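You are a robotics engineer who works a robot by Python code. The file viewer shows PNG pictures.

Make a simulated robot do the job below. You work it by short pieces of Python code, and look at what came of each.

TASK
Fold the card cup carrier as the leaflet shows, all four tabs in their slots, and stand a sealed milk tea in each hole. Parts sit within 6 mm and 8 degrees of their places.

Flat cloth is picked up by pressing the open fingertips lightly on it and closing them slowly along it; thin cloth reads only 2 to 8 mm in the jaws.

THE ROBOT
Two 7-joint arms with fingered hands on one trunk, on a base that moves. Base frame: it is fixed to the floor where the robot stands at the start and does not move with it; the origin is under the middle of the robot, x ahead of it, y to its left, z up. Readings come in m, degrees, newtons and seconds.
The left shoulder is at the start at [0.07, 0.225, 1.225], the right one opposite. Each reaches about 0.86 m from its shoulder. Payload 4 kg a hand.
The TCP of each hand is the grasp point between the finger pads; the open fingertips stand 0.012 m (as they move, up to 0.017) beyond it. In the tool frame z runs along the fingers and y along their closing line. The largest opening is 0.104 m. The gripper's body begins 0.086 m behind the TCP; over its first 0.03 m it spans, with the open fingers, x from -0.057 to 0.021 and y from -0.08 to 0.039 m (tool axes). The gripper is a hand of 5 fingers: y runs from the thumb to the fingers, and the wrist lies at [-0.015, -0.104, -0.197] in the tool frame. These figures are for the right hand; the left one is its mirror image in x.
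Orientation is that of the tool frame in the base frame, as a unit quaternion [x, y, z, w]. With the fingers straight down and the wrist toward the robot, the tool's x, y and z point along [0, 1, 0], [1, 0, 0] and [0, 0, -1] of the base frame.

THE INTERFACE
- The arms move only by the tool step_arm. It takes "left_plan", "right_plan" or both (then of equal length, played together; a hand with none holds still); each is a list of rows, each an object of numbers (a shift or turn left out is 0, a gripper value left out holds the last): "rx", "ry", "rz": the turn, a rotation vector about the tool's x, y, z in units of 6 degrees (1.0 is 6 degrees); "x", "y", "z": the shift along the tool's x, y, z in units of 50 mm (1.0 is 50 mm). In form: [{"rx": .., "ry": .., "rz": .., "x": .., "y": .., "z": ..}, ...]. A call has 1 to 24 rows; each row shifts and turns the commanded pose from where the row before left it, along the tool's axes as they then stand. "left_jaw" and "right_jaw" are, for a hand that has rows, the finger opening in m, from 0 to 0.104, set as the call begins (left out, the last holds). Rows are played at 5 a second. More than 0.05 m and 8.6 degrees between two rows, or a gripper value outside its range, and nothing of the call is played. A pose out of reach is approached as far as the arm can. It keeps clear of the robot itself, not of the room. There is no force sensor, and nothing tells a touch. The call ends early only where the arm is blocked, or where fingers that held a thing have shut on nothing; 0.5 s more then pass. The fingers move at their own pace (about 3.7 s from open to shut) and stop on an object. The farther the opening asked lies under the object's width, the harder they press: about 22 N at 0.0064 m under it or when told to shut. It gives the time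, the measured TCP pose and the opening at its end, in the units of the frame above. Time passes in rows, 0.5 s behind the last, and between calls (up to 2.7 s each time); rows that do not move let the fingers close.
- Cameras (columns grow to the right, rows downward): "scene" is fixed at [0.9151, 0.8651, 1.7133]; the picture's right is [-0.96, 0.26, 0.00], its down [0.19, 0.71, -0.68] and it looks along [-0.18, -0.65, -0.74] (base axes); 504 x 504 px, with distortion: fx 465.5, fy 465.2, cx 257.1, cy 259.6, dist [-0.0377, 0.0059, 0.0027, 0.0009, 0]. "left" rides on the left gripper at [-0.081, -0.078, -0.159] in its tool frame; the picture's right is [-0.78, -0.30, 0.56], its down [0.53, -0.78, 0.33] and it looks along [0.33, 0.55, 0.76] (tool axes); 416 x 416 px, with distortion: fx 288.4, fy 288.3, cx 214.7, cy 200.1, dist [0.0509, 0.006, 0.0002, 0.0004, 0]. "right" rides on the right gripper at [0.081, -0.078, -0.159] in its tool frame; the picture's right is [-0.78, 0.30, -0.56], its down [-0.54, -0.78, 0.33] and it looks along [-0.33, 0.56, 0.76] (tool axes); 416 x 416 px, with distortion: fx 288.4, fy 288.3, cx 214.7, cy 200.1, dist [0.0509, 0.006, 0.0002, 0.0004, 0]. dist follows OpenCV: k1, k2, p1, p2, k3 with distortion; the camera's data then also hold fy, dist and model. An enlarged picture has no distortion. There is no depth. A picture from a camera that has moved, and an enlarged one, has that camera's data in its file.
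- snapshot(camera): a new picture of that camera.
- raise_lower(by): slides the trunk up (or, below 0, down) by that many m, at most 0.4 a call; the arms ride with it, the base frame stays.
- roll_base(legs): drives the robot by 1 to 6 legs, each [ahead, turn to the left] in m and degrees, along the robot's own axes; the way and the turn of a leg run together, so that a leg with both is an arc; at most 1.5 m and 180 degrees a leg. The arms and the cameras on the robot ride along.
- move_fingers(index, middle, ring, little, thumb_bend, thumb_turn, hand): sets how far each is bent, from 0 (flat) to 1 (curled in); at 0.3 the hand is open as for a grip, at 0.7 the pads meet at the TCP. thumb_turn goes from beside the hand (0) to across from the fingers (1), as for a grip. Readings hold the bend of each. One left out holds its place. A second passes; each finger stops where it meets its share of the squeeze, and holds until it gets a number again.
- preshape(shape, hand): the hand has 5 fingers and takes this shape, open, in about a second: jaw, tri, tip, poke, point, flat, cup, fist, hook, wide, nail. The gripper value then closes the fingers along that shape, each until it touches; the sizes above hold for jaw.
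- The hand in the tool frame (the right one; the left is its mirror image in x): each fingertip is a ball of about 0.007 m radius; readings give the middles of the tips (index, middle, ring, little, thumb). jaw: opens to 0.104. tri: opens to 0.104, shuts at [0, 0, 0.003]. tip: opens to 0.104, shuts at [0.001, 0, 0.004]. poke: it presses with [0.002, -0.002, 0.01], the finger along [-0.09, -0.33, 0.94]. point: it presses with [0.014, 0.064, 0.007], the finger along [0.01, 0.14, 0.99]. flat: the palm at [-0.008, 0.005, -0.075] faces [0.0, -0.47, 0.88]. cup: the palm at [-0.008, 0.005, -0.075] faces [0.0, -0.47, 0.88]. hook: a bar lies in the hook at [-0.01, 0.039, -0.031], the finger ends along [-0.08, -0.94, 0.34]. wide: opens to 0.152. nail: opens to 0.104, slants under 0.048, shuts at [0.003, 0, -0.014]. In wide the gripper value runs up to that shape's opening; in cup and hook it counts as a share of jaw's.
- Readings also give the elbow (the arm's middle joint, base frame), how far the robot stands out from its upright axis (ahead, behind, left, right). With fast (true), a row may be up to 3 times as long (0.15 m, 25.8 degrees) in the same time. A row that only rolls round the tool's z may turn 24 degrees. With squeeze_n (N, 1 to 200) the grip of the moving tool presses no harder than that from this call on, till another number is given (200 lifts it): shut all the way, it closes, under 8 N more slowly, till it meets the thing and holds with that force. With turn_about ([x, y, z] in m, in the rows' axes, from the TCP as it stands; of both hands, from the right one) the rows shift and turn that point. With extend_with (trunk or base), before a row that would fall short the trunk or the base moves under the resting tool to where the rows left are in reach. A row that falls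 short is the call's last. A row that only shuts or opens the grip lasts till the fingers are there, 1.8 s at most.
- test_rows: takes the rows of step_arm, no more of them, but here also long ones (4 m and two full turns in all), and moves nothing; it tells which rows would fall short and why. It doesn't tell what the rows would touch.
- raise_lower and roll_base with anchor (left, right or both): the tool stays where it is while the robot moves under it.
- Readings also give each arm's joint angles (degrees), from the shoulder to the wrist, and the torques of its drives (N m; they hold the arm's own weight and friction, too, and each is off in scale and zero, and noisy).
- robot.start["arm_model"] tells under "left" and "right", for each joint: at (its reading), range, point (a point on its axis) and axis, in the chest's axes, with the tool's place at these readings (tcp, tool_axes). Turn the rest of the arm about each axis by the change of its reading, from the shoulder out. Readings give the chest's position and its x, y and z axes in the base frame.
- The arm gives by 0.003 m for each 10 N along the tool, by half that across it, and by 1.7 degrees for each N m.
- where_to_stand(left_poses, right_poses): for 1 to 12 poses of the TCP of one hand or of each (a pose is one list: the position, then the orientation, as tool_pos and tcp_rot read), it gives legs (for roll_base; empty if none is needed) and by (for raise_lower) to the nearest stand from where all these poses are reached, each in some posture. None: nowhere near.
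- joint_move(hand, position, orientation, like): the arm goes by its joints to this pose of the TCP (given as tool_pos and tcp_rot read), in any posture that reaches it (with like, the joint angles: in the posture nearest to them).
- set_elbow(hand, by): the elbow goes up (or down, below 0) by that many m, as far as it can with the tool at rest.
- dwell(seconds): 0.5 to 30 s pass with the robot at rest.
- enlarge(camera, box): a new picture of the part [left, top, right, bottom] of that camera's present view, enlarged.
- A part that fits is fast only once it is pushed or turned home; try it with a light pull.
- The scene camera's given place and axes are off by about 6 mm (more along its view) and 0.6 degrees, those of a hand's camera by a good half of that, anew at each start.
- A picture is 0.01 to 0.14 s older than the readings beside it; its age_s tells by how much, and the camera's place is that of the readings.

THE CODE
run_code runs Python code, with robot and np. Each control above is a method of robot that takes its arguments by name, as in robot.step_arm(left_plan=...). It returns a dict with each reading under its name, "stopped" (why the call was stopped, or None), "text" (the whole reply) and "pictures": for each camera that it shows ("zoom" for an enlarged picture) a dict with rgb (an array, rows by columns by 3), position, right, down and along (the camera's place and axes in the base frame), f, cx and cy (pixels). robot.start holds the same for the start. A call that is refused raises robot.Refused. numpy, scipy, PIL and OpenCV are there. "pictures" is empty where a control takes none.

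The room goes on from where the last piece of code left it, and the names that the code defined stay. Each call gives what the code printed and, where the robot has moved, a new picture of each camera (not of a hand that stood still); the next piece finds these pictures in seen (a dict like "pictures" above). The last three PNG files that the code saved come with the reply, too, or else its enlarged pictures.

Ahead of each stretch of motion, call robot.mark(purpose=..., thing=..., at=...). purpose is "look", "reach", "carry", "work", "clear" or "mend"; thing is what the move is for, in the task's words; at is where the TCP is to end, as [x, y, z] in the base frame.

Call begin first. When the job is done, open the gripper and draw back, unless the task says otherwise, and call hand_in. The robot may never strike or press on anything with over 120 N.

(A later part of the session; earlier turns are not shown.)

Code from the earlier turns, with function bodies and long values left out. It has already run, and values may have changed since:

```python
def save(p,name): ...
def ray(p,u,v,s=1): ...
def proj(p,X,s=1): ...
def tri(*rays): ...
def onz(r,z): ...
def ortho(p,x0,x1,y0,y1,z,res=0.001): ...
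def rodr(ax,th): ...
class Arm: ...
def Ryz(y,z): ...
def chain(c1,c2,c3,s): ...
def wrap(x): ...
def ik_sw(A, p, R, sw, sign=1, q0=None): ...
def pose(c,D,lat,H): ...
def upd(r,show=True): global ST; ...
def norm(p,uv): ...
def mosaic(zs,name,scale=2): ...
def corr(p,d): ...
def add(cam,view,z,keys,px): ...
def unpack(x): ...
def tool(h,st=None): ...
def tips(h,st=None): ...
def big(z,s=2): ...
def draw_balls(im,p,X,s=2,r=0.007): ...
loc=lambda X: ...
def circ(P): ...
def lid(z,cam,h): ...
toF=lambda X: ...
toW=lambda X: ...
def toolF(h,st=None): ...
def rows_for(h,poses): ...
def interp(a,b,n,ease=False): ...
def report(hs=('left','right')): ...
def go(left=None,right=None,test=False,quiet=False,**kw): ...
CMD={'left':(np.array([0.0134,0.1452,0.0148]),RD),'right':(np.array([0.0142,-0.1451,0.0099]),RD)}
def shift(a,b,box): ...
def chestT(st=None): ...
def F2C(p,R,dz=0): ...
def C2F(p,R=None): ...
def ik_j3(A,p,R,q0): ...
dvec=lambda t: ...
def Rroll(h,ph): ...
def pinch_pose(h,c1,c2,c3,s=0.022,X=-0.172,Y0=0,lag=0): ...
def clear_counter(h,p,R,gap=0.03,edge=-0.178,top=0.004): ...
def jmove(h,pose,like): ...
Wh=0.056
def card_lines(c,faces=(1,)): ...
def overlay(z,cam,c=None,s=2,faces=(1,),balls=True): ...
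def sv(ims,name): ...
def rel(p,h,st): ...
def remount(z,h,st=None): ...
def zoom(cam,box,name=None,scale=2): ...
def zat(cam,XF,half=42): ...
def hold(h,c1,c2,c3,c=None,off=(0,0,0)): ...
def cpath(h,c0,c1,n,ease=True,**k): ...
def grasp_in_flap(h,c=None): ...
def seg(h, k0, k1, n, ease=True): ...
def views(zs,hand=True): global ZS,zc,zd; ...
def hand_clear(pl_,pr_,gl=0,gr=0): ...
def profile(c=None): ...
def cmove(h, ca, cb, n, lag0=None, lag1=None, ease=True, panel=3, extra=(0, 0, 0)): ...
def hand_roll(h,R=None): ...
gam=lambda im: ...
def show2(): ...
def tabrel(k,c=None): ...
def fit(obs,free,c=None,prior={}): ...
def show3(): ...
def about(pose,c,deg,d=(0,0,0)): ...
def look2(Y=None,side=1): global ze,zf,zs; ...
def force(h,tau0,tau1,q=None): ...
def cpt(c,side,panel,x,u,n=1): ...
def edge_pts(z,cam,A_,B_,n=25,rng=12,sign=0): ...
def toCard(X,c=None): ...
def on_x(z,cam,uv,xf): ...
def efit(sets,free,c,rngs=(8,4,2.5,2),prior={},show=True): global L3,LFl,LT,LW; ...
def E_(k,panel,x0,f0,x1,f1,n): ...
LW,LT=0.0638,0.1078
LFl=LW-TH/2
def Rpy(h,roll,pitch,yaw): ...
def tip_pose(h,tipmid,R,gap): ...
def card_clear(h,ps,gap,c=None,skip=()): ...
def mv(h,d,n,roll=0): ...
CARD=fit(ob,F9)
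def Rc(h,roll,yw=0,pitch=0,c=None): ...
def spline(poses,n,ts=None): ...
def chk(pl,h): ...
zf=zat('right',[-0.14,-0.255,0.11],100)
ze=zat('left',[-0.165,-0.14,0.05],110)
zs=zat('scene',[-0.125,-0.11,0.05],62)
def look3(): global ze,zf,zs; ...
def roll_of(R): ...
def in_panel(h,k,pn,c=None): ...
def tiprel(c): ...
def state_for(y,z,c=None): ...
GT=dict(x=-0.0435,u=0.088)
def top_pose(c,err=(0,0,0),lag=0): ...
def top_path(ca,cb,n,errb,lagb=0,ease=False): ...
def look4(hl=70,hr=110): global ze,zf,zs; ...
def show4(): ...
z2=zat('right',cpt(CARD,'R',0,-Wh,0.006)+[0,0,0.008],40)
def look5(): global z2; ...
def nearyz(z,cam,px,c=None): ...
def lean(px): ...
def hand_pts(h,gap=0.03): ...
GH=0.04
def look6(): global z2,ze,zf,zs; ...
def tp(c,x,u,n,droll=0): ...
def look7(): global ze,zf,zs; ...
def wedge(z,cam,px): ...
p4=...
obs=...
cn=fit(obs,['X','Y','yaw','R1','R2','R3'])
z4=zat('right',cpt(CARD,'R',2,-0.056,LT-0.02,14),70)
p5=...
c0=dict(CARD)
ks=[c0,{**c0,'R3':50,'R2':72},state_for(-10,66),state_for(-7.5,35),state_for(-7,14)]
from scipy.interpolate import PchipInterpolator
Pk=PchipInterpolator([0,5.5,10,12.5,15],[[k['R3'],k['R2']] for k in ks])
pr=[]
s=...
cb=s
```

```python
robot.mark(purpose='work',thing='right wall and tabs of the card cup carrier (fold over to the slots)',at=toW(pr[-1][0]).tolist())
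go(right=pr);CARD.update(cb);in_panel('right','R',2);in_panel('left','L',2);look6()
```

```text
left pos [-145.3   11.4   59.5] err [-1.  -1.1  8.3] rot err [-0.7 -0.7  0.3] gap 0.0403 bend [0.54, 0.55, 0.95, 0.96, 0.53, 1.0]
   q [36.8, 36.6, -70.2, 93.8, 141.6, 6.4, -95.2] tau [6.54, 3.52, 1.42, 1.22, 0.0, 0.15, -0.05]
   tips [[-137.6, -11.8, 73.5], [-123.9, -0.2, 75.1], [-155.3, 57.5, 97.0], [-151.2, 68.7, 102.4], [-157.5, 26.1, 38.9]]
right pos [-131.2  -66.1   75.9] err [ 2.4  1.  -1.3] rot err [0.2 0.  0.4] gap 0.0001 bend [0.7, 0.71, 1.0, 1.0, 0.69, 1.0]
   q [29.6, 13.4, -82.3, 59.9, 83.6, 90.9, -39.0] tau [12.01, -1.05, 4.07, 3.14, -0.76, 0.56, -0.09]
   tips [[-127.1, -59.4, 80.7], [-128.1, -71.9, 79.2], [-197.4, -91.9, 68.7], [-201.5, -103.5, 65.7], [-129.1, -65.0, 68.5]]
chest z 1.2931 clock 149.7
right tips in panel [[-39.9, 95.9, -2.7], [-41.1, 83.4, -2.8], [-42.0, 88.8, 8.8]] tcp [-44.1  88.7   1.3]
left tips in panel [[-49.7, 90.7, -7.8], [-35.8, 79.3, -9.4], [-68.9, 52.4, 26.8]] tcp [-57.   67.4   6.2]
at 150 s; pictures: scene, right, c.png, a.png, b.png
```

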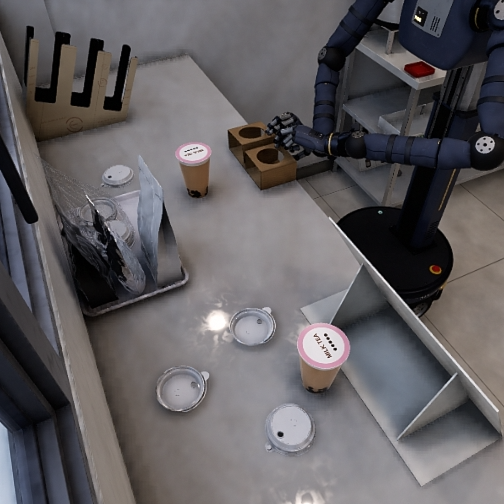

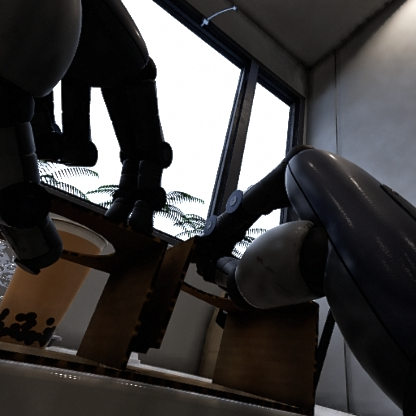

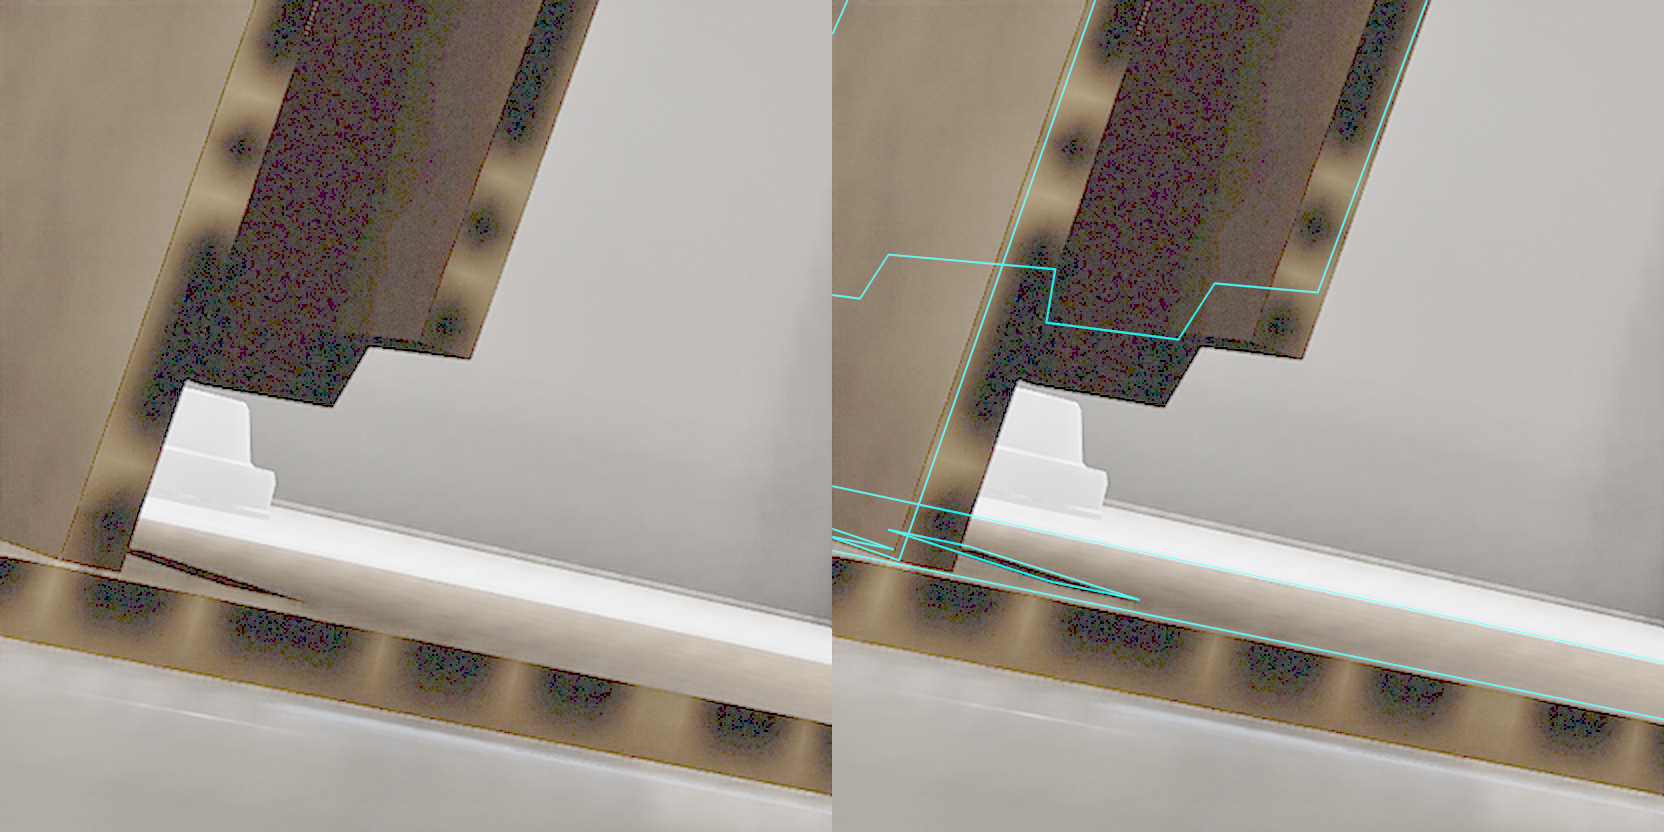

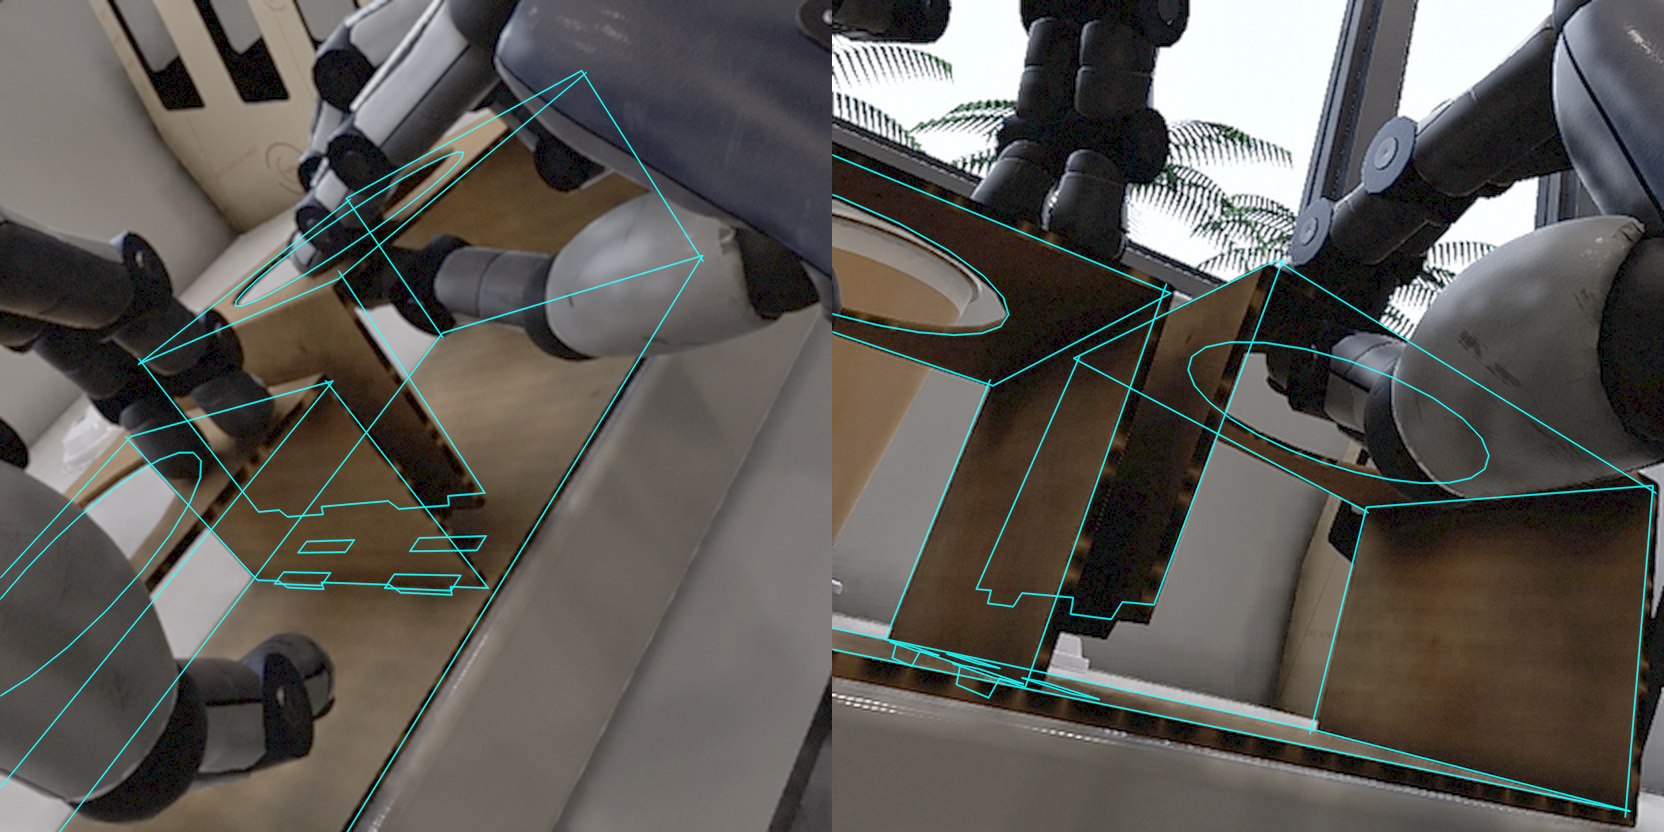

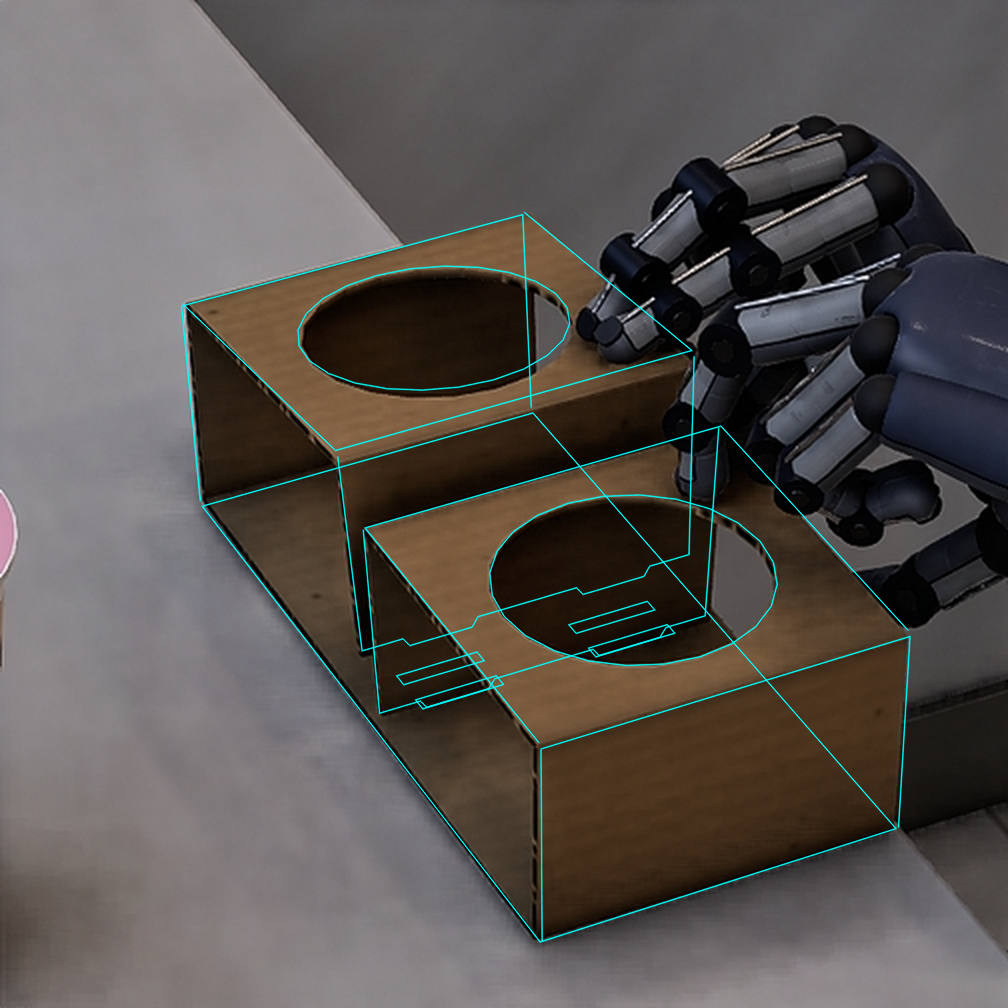

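```python
lean([(119,578),(832,725),(318,0),(470,358),(599,0)])
CARD['R1']=90.3;CARD.update(state_for(-7.3,11.4));print(CARD['R3'],CARD['R2'])
ca=dict(CARD);cb=state_for(-6.3,3.6)
e0=top_pose(ca)[0]-CMD['right'][0];print(e0)
pr=top_path(ca,cb,3,e0,lagb=-1,ease=True);print(pr[-1][0]-CMD['right'][0])
robot.mark(purpose='work',thing='right tabs of the card cup carrier (into the slots)',at=toW(pr[-1][0]).tolist())
go(right=pr);CARD.update(cb);look6()
```

```text
[[0.0, 0.0], [-36.49, -0.11], [-1.18, 24.26], [-13.39, 11.29], [-15.31, 27.87]] base -0.17 left flap lean (to the right +) 2.61 right flap lean 6.43
83.62259415695156 90.12393578623447
[ 0.002   0.0008 -0.0021]
[-0.0001  0.0057 -0.0061]
left pos [-145.3   11.6   59.1] err [-1.  -0.9  7.9] rot err [-0.5 -0.7  0.2] gap 0.0416 bend [0.54, 0.55, 0.95, 0.96, 0.53, 1.0]
   q [36.8, 36.6, -70.2, 93.7, 141.6, 6.4, -95.2] tau [7.16, 3.24, 1.51, 1.33, 0.06, 0.02, -0.02]
   tips [[-136.3, -10.3, 73.1], [-123.9, -0.1, 74.7], [-155.2, 57.6, 96.8], [-151.0, 68.7, 102.2], [-157.4, 26.5, 38.6]]
right pos [-130.9  -60.4   72.4] err [2.8 1.1 1.3] rot err [0.1 0.1 0.1] gap 0.0001 bend [0.7, 0.71, 1.0, 1.0, 0.69, 1.0]
   q [29.8, 13.1, -83.1, 58.6, 82.2, 89.8, -41.9] tau [13.71, -1.06, 4.42, 2.68, -0.75, 0.48, -0.08]
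   tips [[-127.3, -50.3, 76.6], [-127.6, -68.6, 77.1], [-197.2, -86.4, 67.3], [-201.4, -98.1, 65.3], [-129.0, -59.0, 64.4]]
chest z 1.2931 clock 150.7
at 151 s; pictures: scene, right, c.png, a.png, b.png
```

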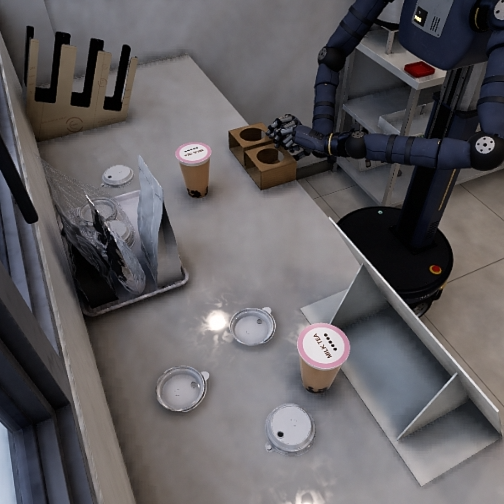

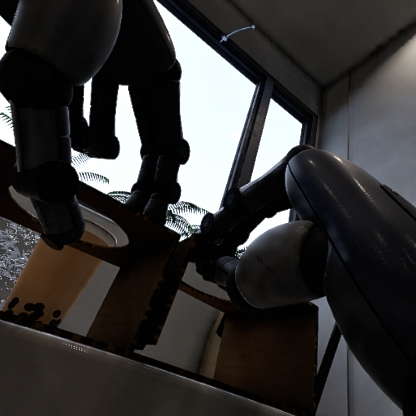

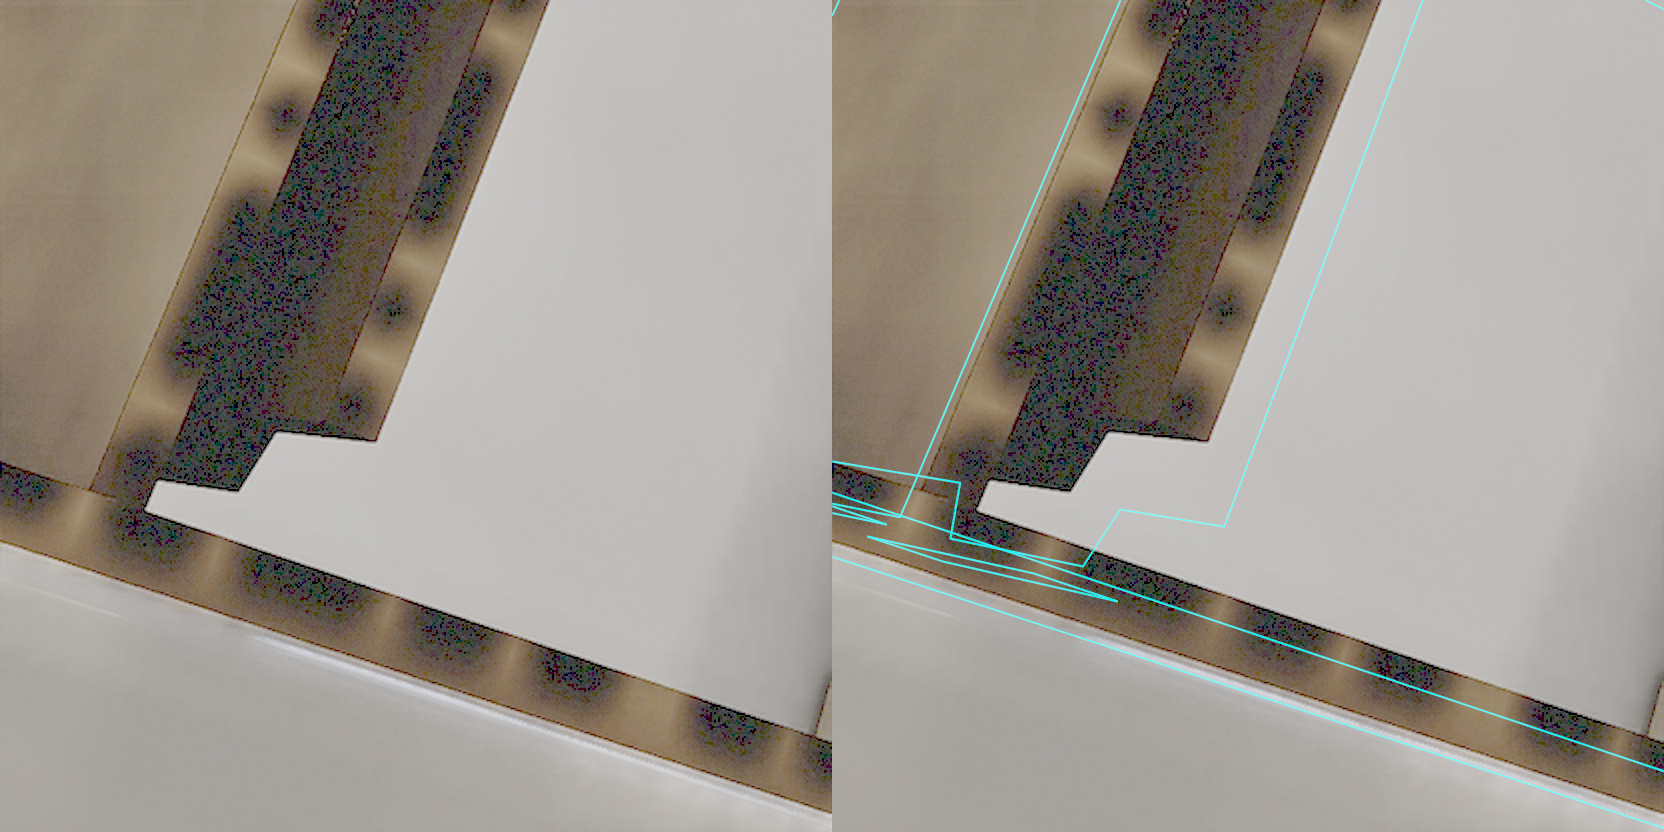

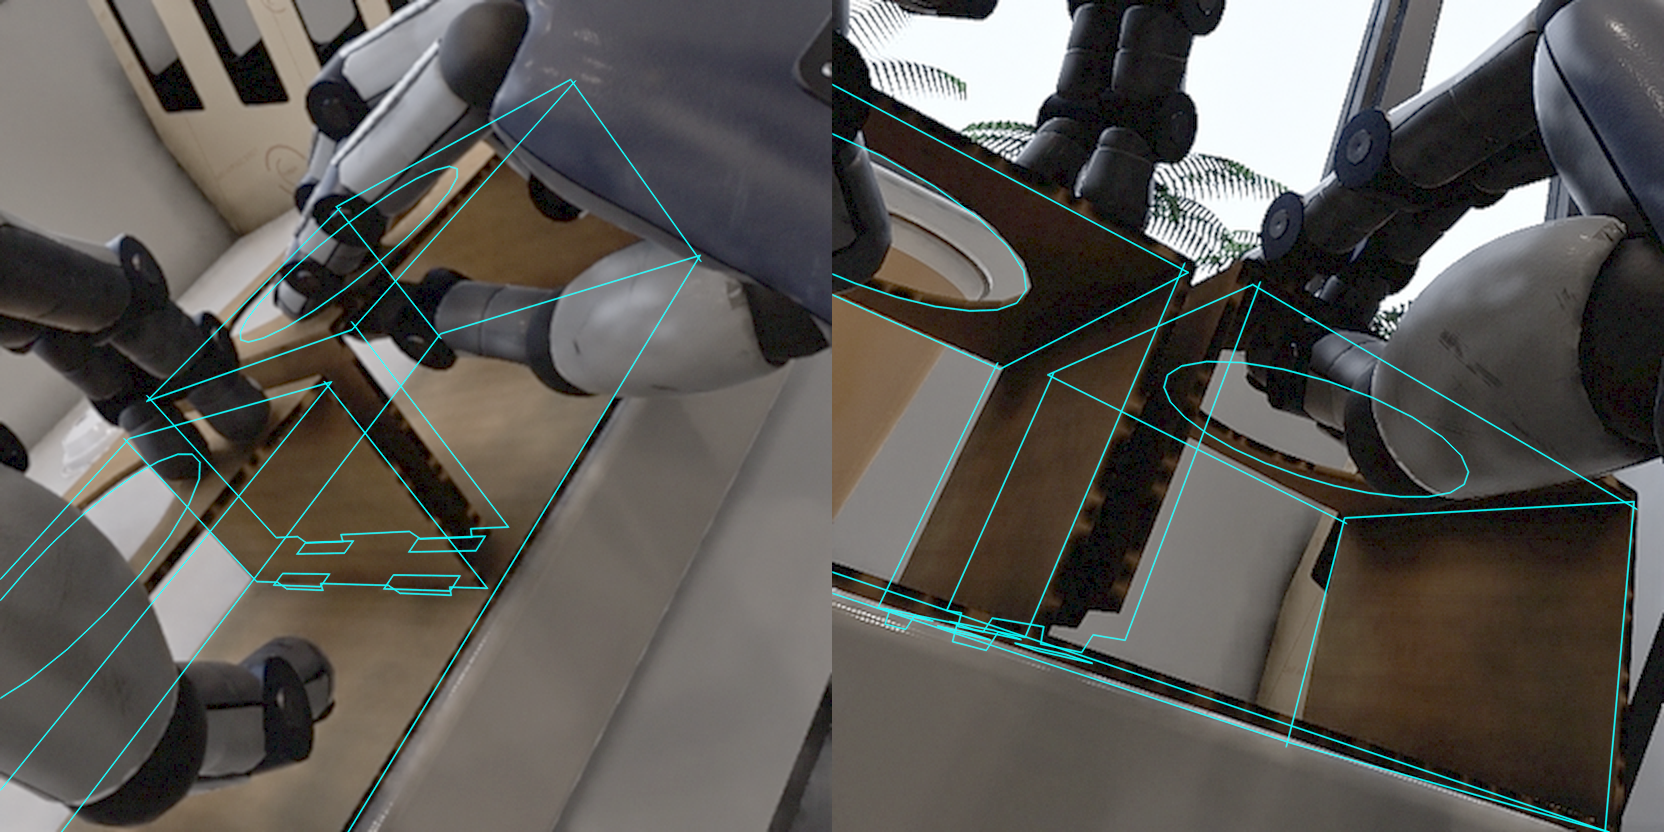

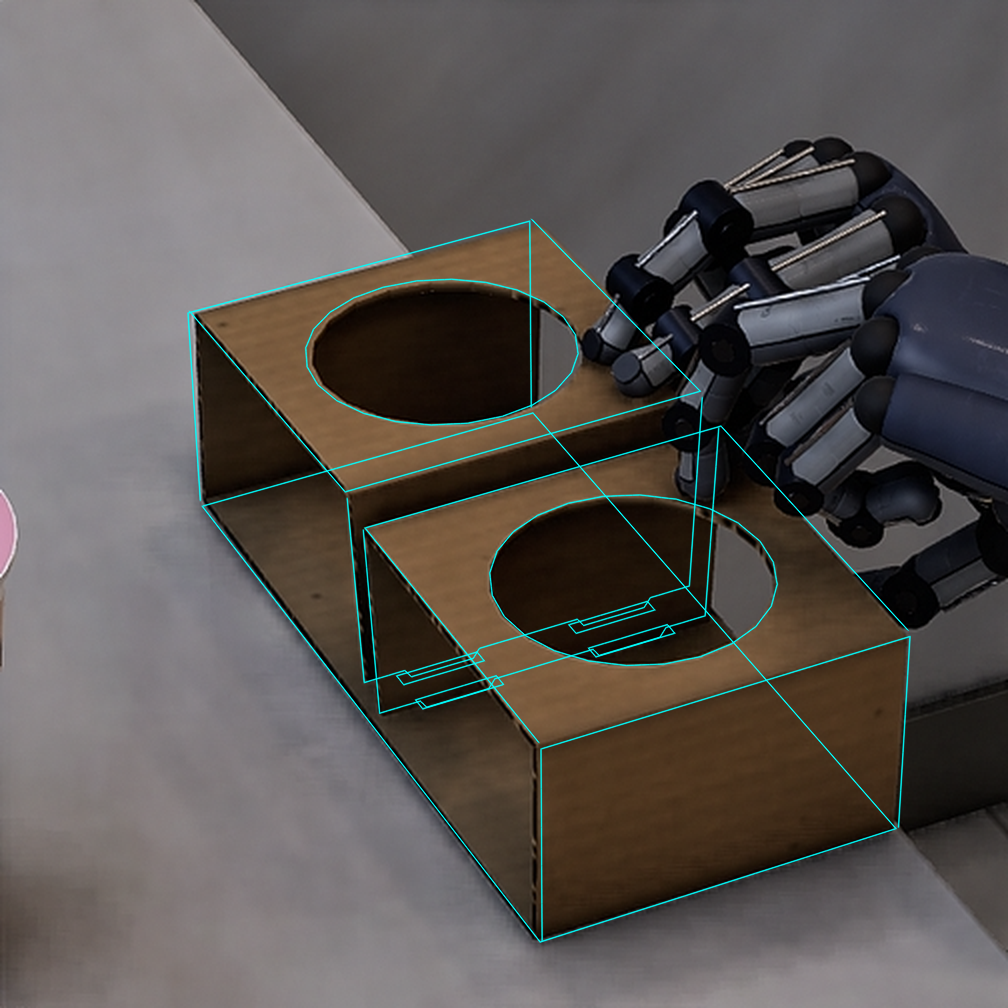

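```python
lean([(145,511),(832,741),(358,0),(376,440),(550,0)])
q=nearyz(z2,'right',[(145,511),(376,440)])[1]
ty=q[0]+5.35+1.25+0.1;tz=q[1]+2.5-2.8;print(ty,tz)
CARD.update(state_for(ty,tz));print(CARD['R3'],CARD['R2'])
ca=dict(CARD);cb=state_for(-6.35,3.2)
e0=top_pose(ca)[0]-CMD['right'][0];print(e0)
pr=top_path(ca,cb,2,e0,lagb=-1);print(pr[-1][0]-CMD['right'][0])
go(right=pr);CARD.update(cb);look6()
```

```text
[[0.0, 0.0], [-37.58, 0.11], [-1.13, 23.28], [-9.47, 5.7], [-10.8, 26.83]] base 0.17 left flap lean (to the right +) 2.95 right flap lean 3.77
-2.770000000000001 5.3999999999999995
90.58846254624297 86.41722823784833
[ 0.002   0.0033 -0.0007]
[ 0.     -0.0023 -0.0018]
left pos [-145.3   11.5   59.2] err [-1. -1.  8.] rot err [-0.6 -0.6  0.1] gap 0.0424 bend [0.55, 0.55, 0.95, 0.96, 0.53, 1.0]
   q [36.8, 36.5, -70.3, 93.7, 141.6, 6.4, -95.2] tau [7.37, 3.51, 1.93, 1.42, 0.01, 0.18, -0.07]
   tips [[-137.1, -11.9, 75.0], [-123.9, -0.2, 74.8], [-155.1, 57.6, 96.8], [-150.9, 68.7, 102.2], [-157.4, 26.3, 38.7]]
right pos [-131.3  -62.8   70.4] err [2.4 1.1 1.1] rot err [ 0.2 -0.   0.4] gap 0.0001 bend [0.68, 0.7, 1.0, 1.0, 0.7, 1.0]
   q [29.7, 13.3, -83.1, 58.2, 82.0, 89.9, -41.2] tau [13.07, -0.75, 5.03, 2.78, -0.52, 0.52, -0.13]
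   tips [[-126.2, -55.3, 76.9], [-126.4, -72.5, 75.9], [-197.5, -89.0, 65.2], [-201.7, -100.8, 63.2], [-128.4, -61.5, 64.6]]
chest z 1.2931 clock 151.6
at 152 s; pictures: scene, right, c.png, a.png, b.png
```

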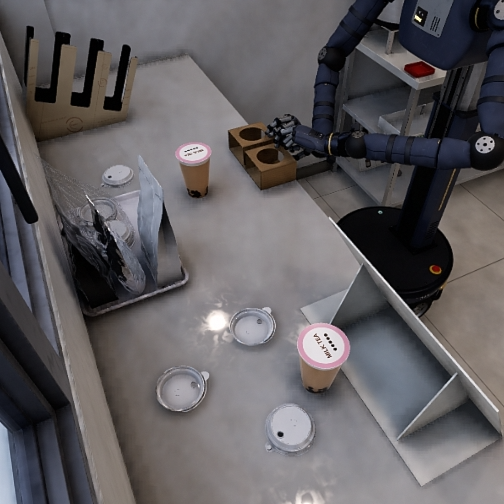

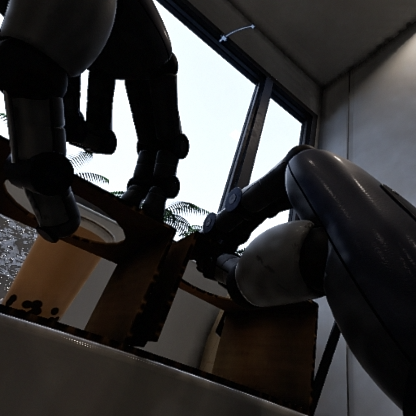

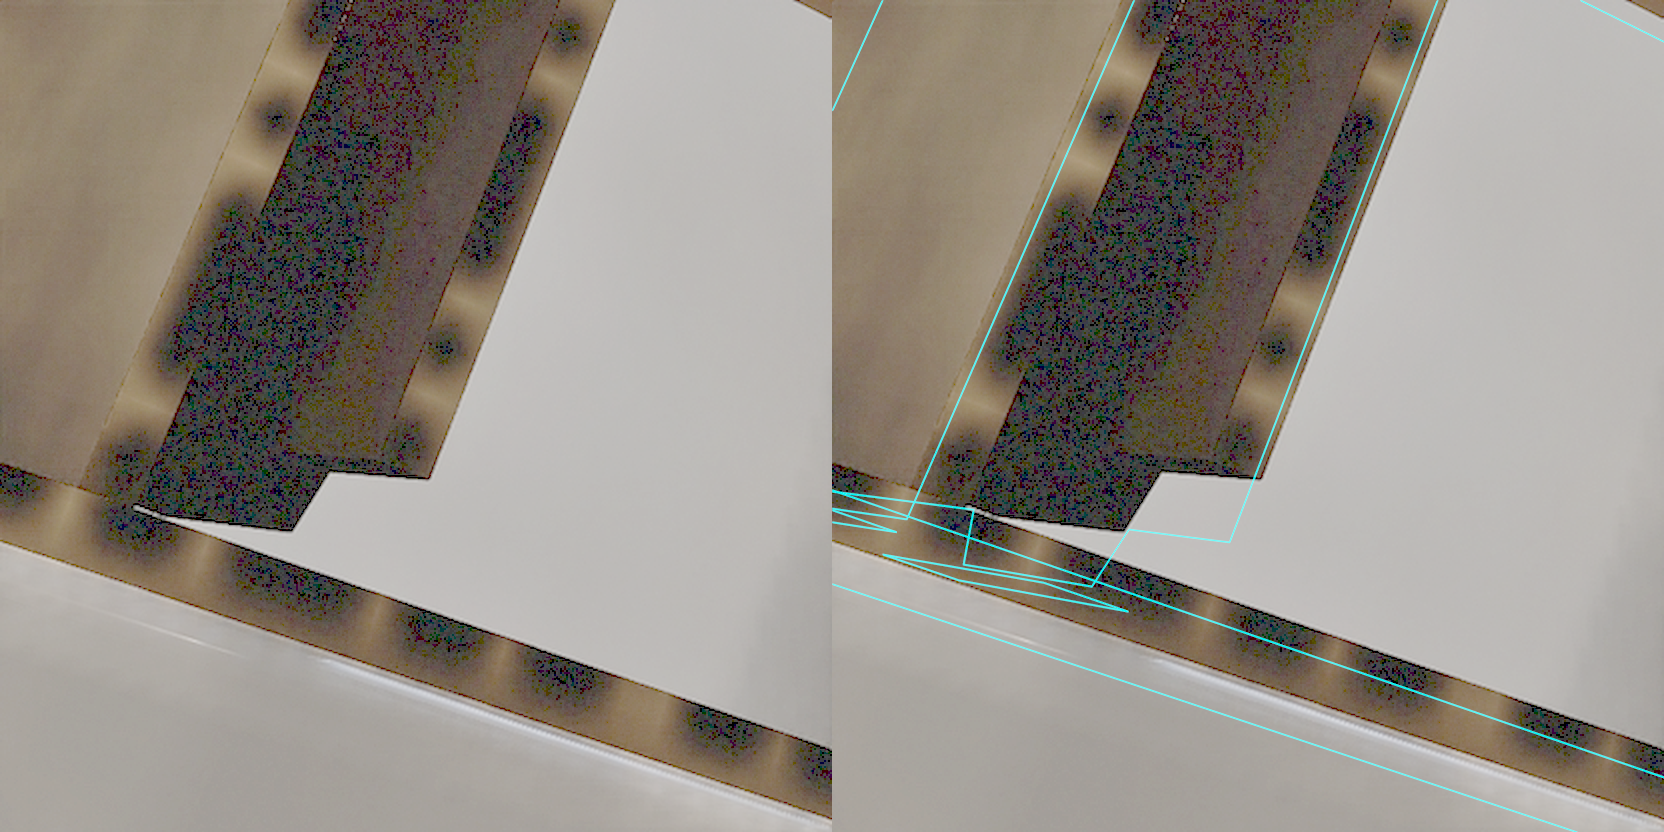

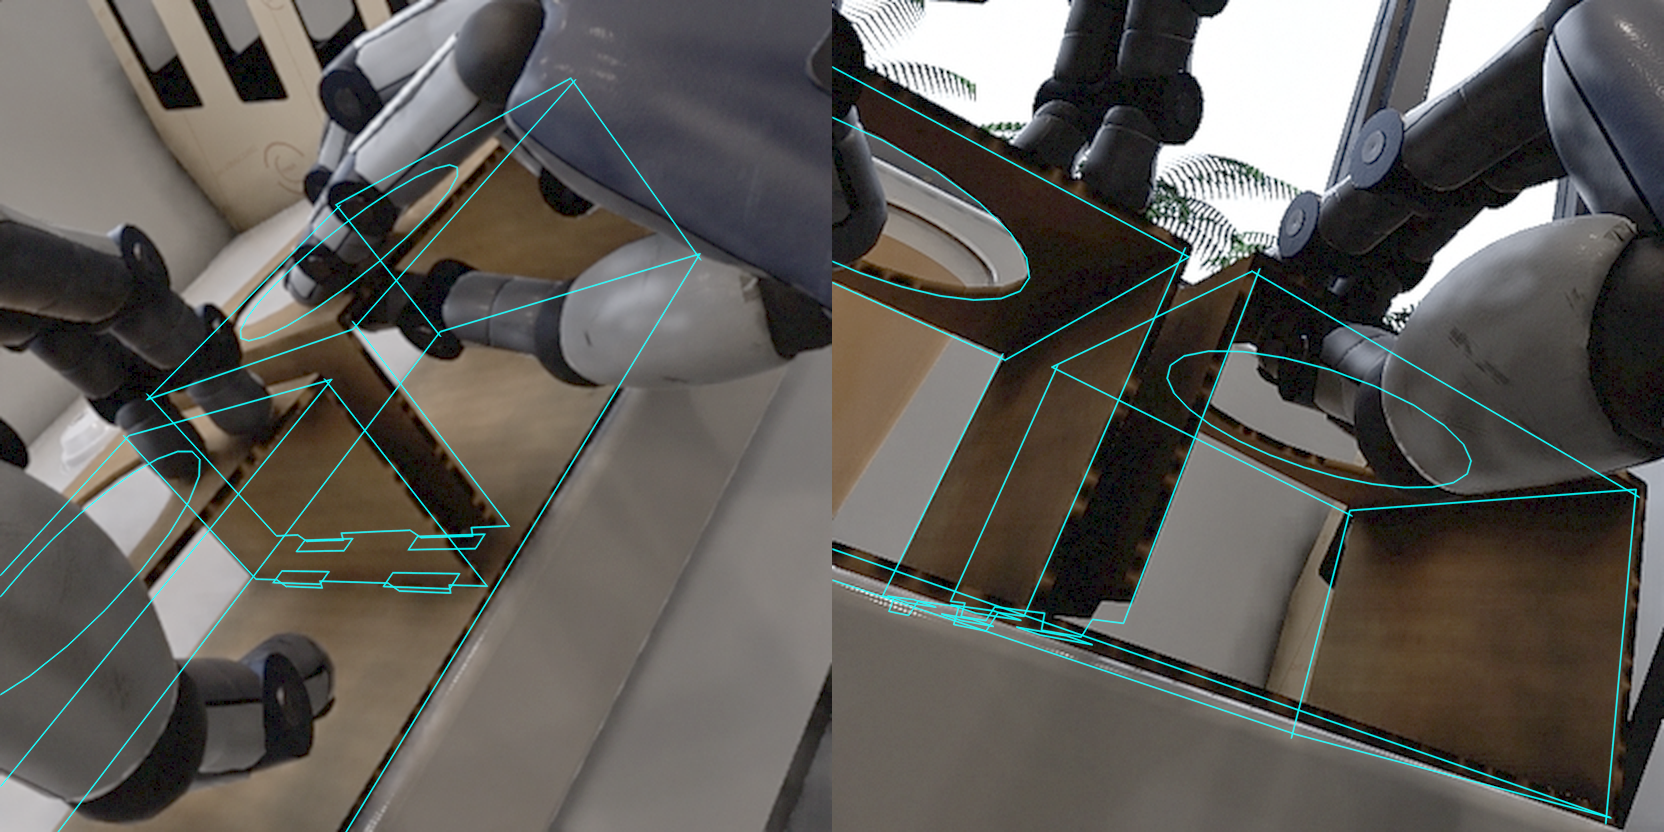

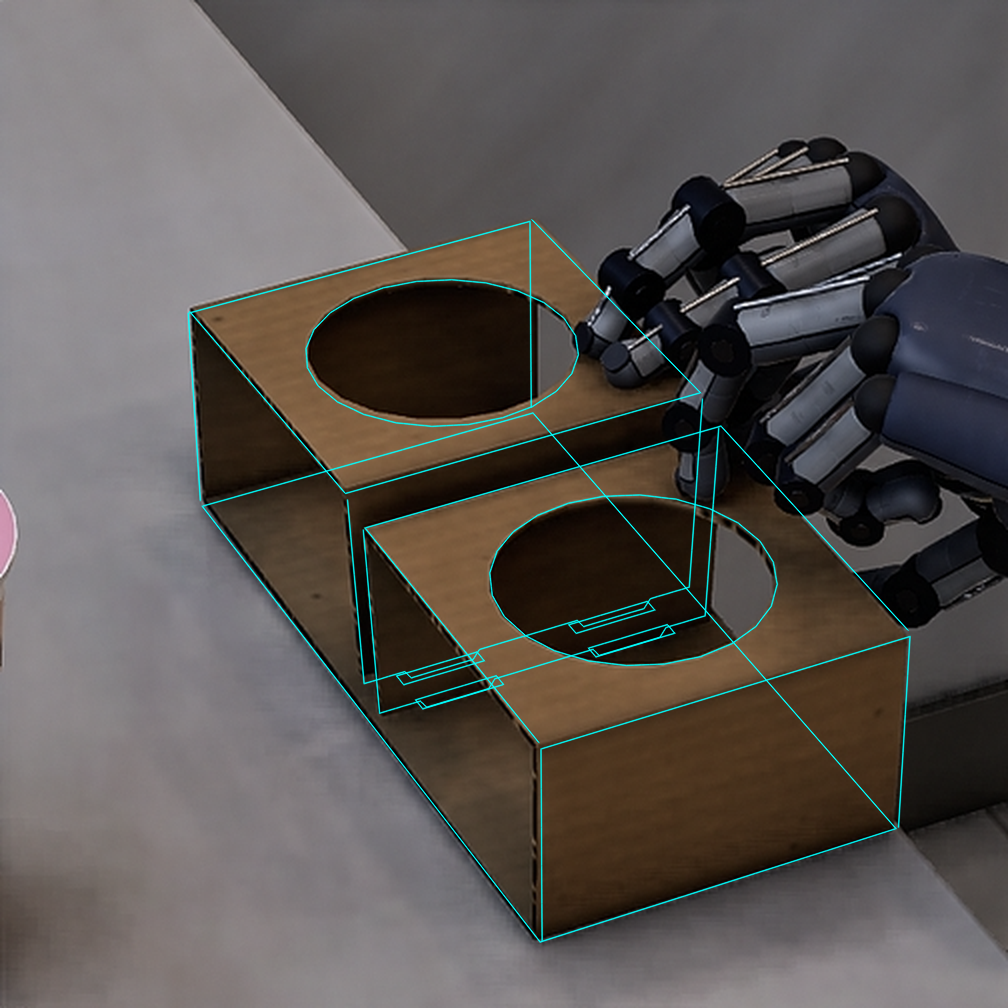

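```python
lean([(134,508),(832,748),(352,0),(429,479),(614,0)])
q=nearyz(z2,'right',[(134,508),(429,479)])[1]
ty=q[0]+5.35+1.25+0.1;tz=q[1]+2.5-2.8;print(ty,tz)
CARD.update(state_for(ty,tz));print(CARD['R3'],CARD['R2'])
ca=dict(CARD);cb=state_for(-6.2,1.2)
e0=top_pose(ca)[0]-CMD['right'][0];print(e0)
pr=top_path(ca,cb,3,e0,lagb=-1);print(pr[-1][0]-CMD['right'][0])
go(right=pr);CARD.update(cb);look6()
```

```text
[[0.0, 0.0], [-37.94, 0.14], [-1.05, 23.49], [-13.05, 5.1], [-14.25, 28.53]] base 0.21 left flap lean (to the right +) 2.77 right flap lean 3.14
-6.350000000000001 4.8
87.64005303990173 89.65023719480622
[0.002  0.0024 0.0006]
[-0.      0.0023 -0.0029]
left pos [-144.2   12.3   58.4] err [ 0.1 -0.2  7.2] rot err [-0.6 -0.8  0.4] gap 0.042 bend [0.55, 0.54, 0.95, 0.96, 0.53, 1.0]
   q [36.8, 36.6, -70.2, 93.7, 141.6, 6.4, -95.2] tau [6.32, 2.92, 1.28, 1.91, 0.02, -0.16, -0.04]
   tips [[-135.9, -11.5, 73.2], [-123.1, 0.5, 73.1], [-154.4, 58.4, 96.0], [-150.3, 69.5, 101.4], [-156.4, 27.1, 37.9]]
right pos [-131.4  -60.3   69.1] err [2.3 1.2 2.7] rot err [ 0.  -0.2  0.1] gap 0.0001 bend [0.7, 0.71, 1.0, 1.0, 0.69, 1.0]
   q [29.8, 12.8, -83.2, 57.1, 81.4, 89.8, -41.8] tau [10.63, -1.36, 2.87, 1.5, -0.27, -0.33, -0.04]
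   tips [[-128.2, -52.3, 72.7], [-128.5, -74.7, 73.3], [-197.7, -86.3, 64.3], [-201.9, -98.1, 62.5], [-129.8, -59.5, 62.5]]
chest z 1.2924 clock 152.8
at 153 s; pictures: scene, right, c.png, a.png, b.png
```

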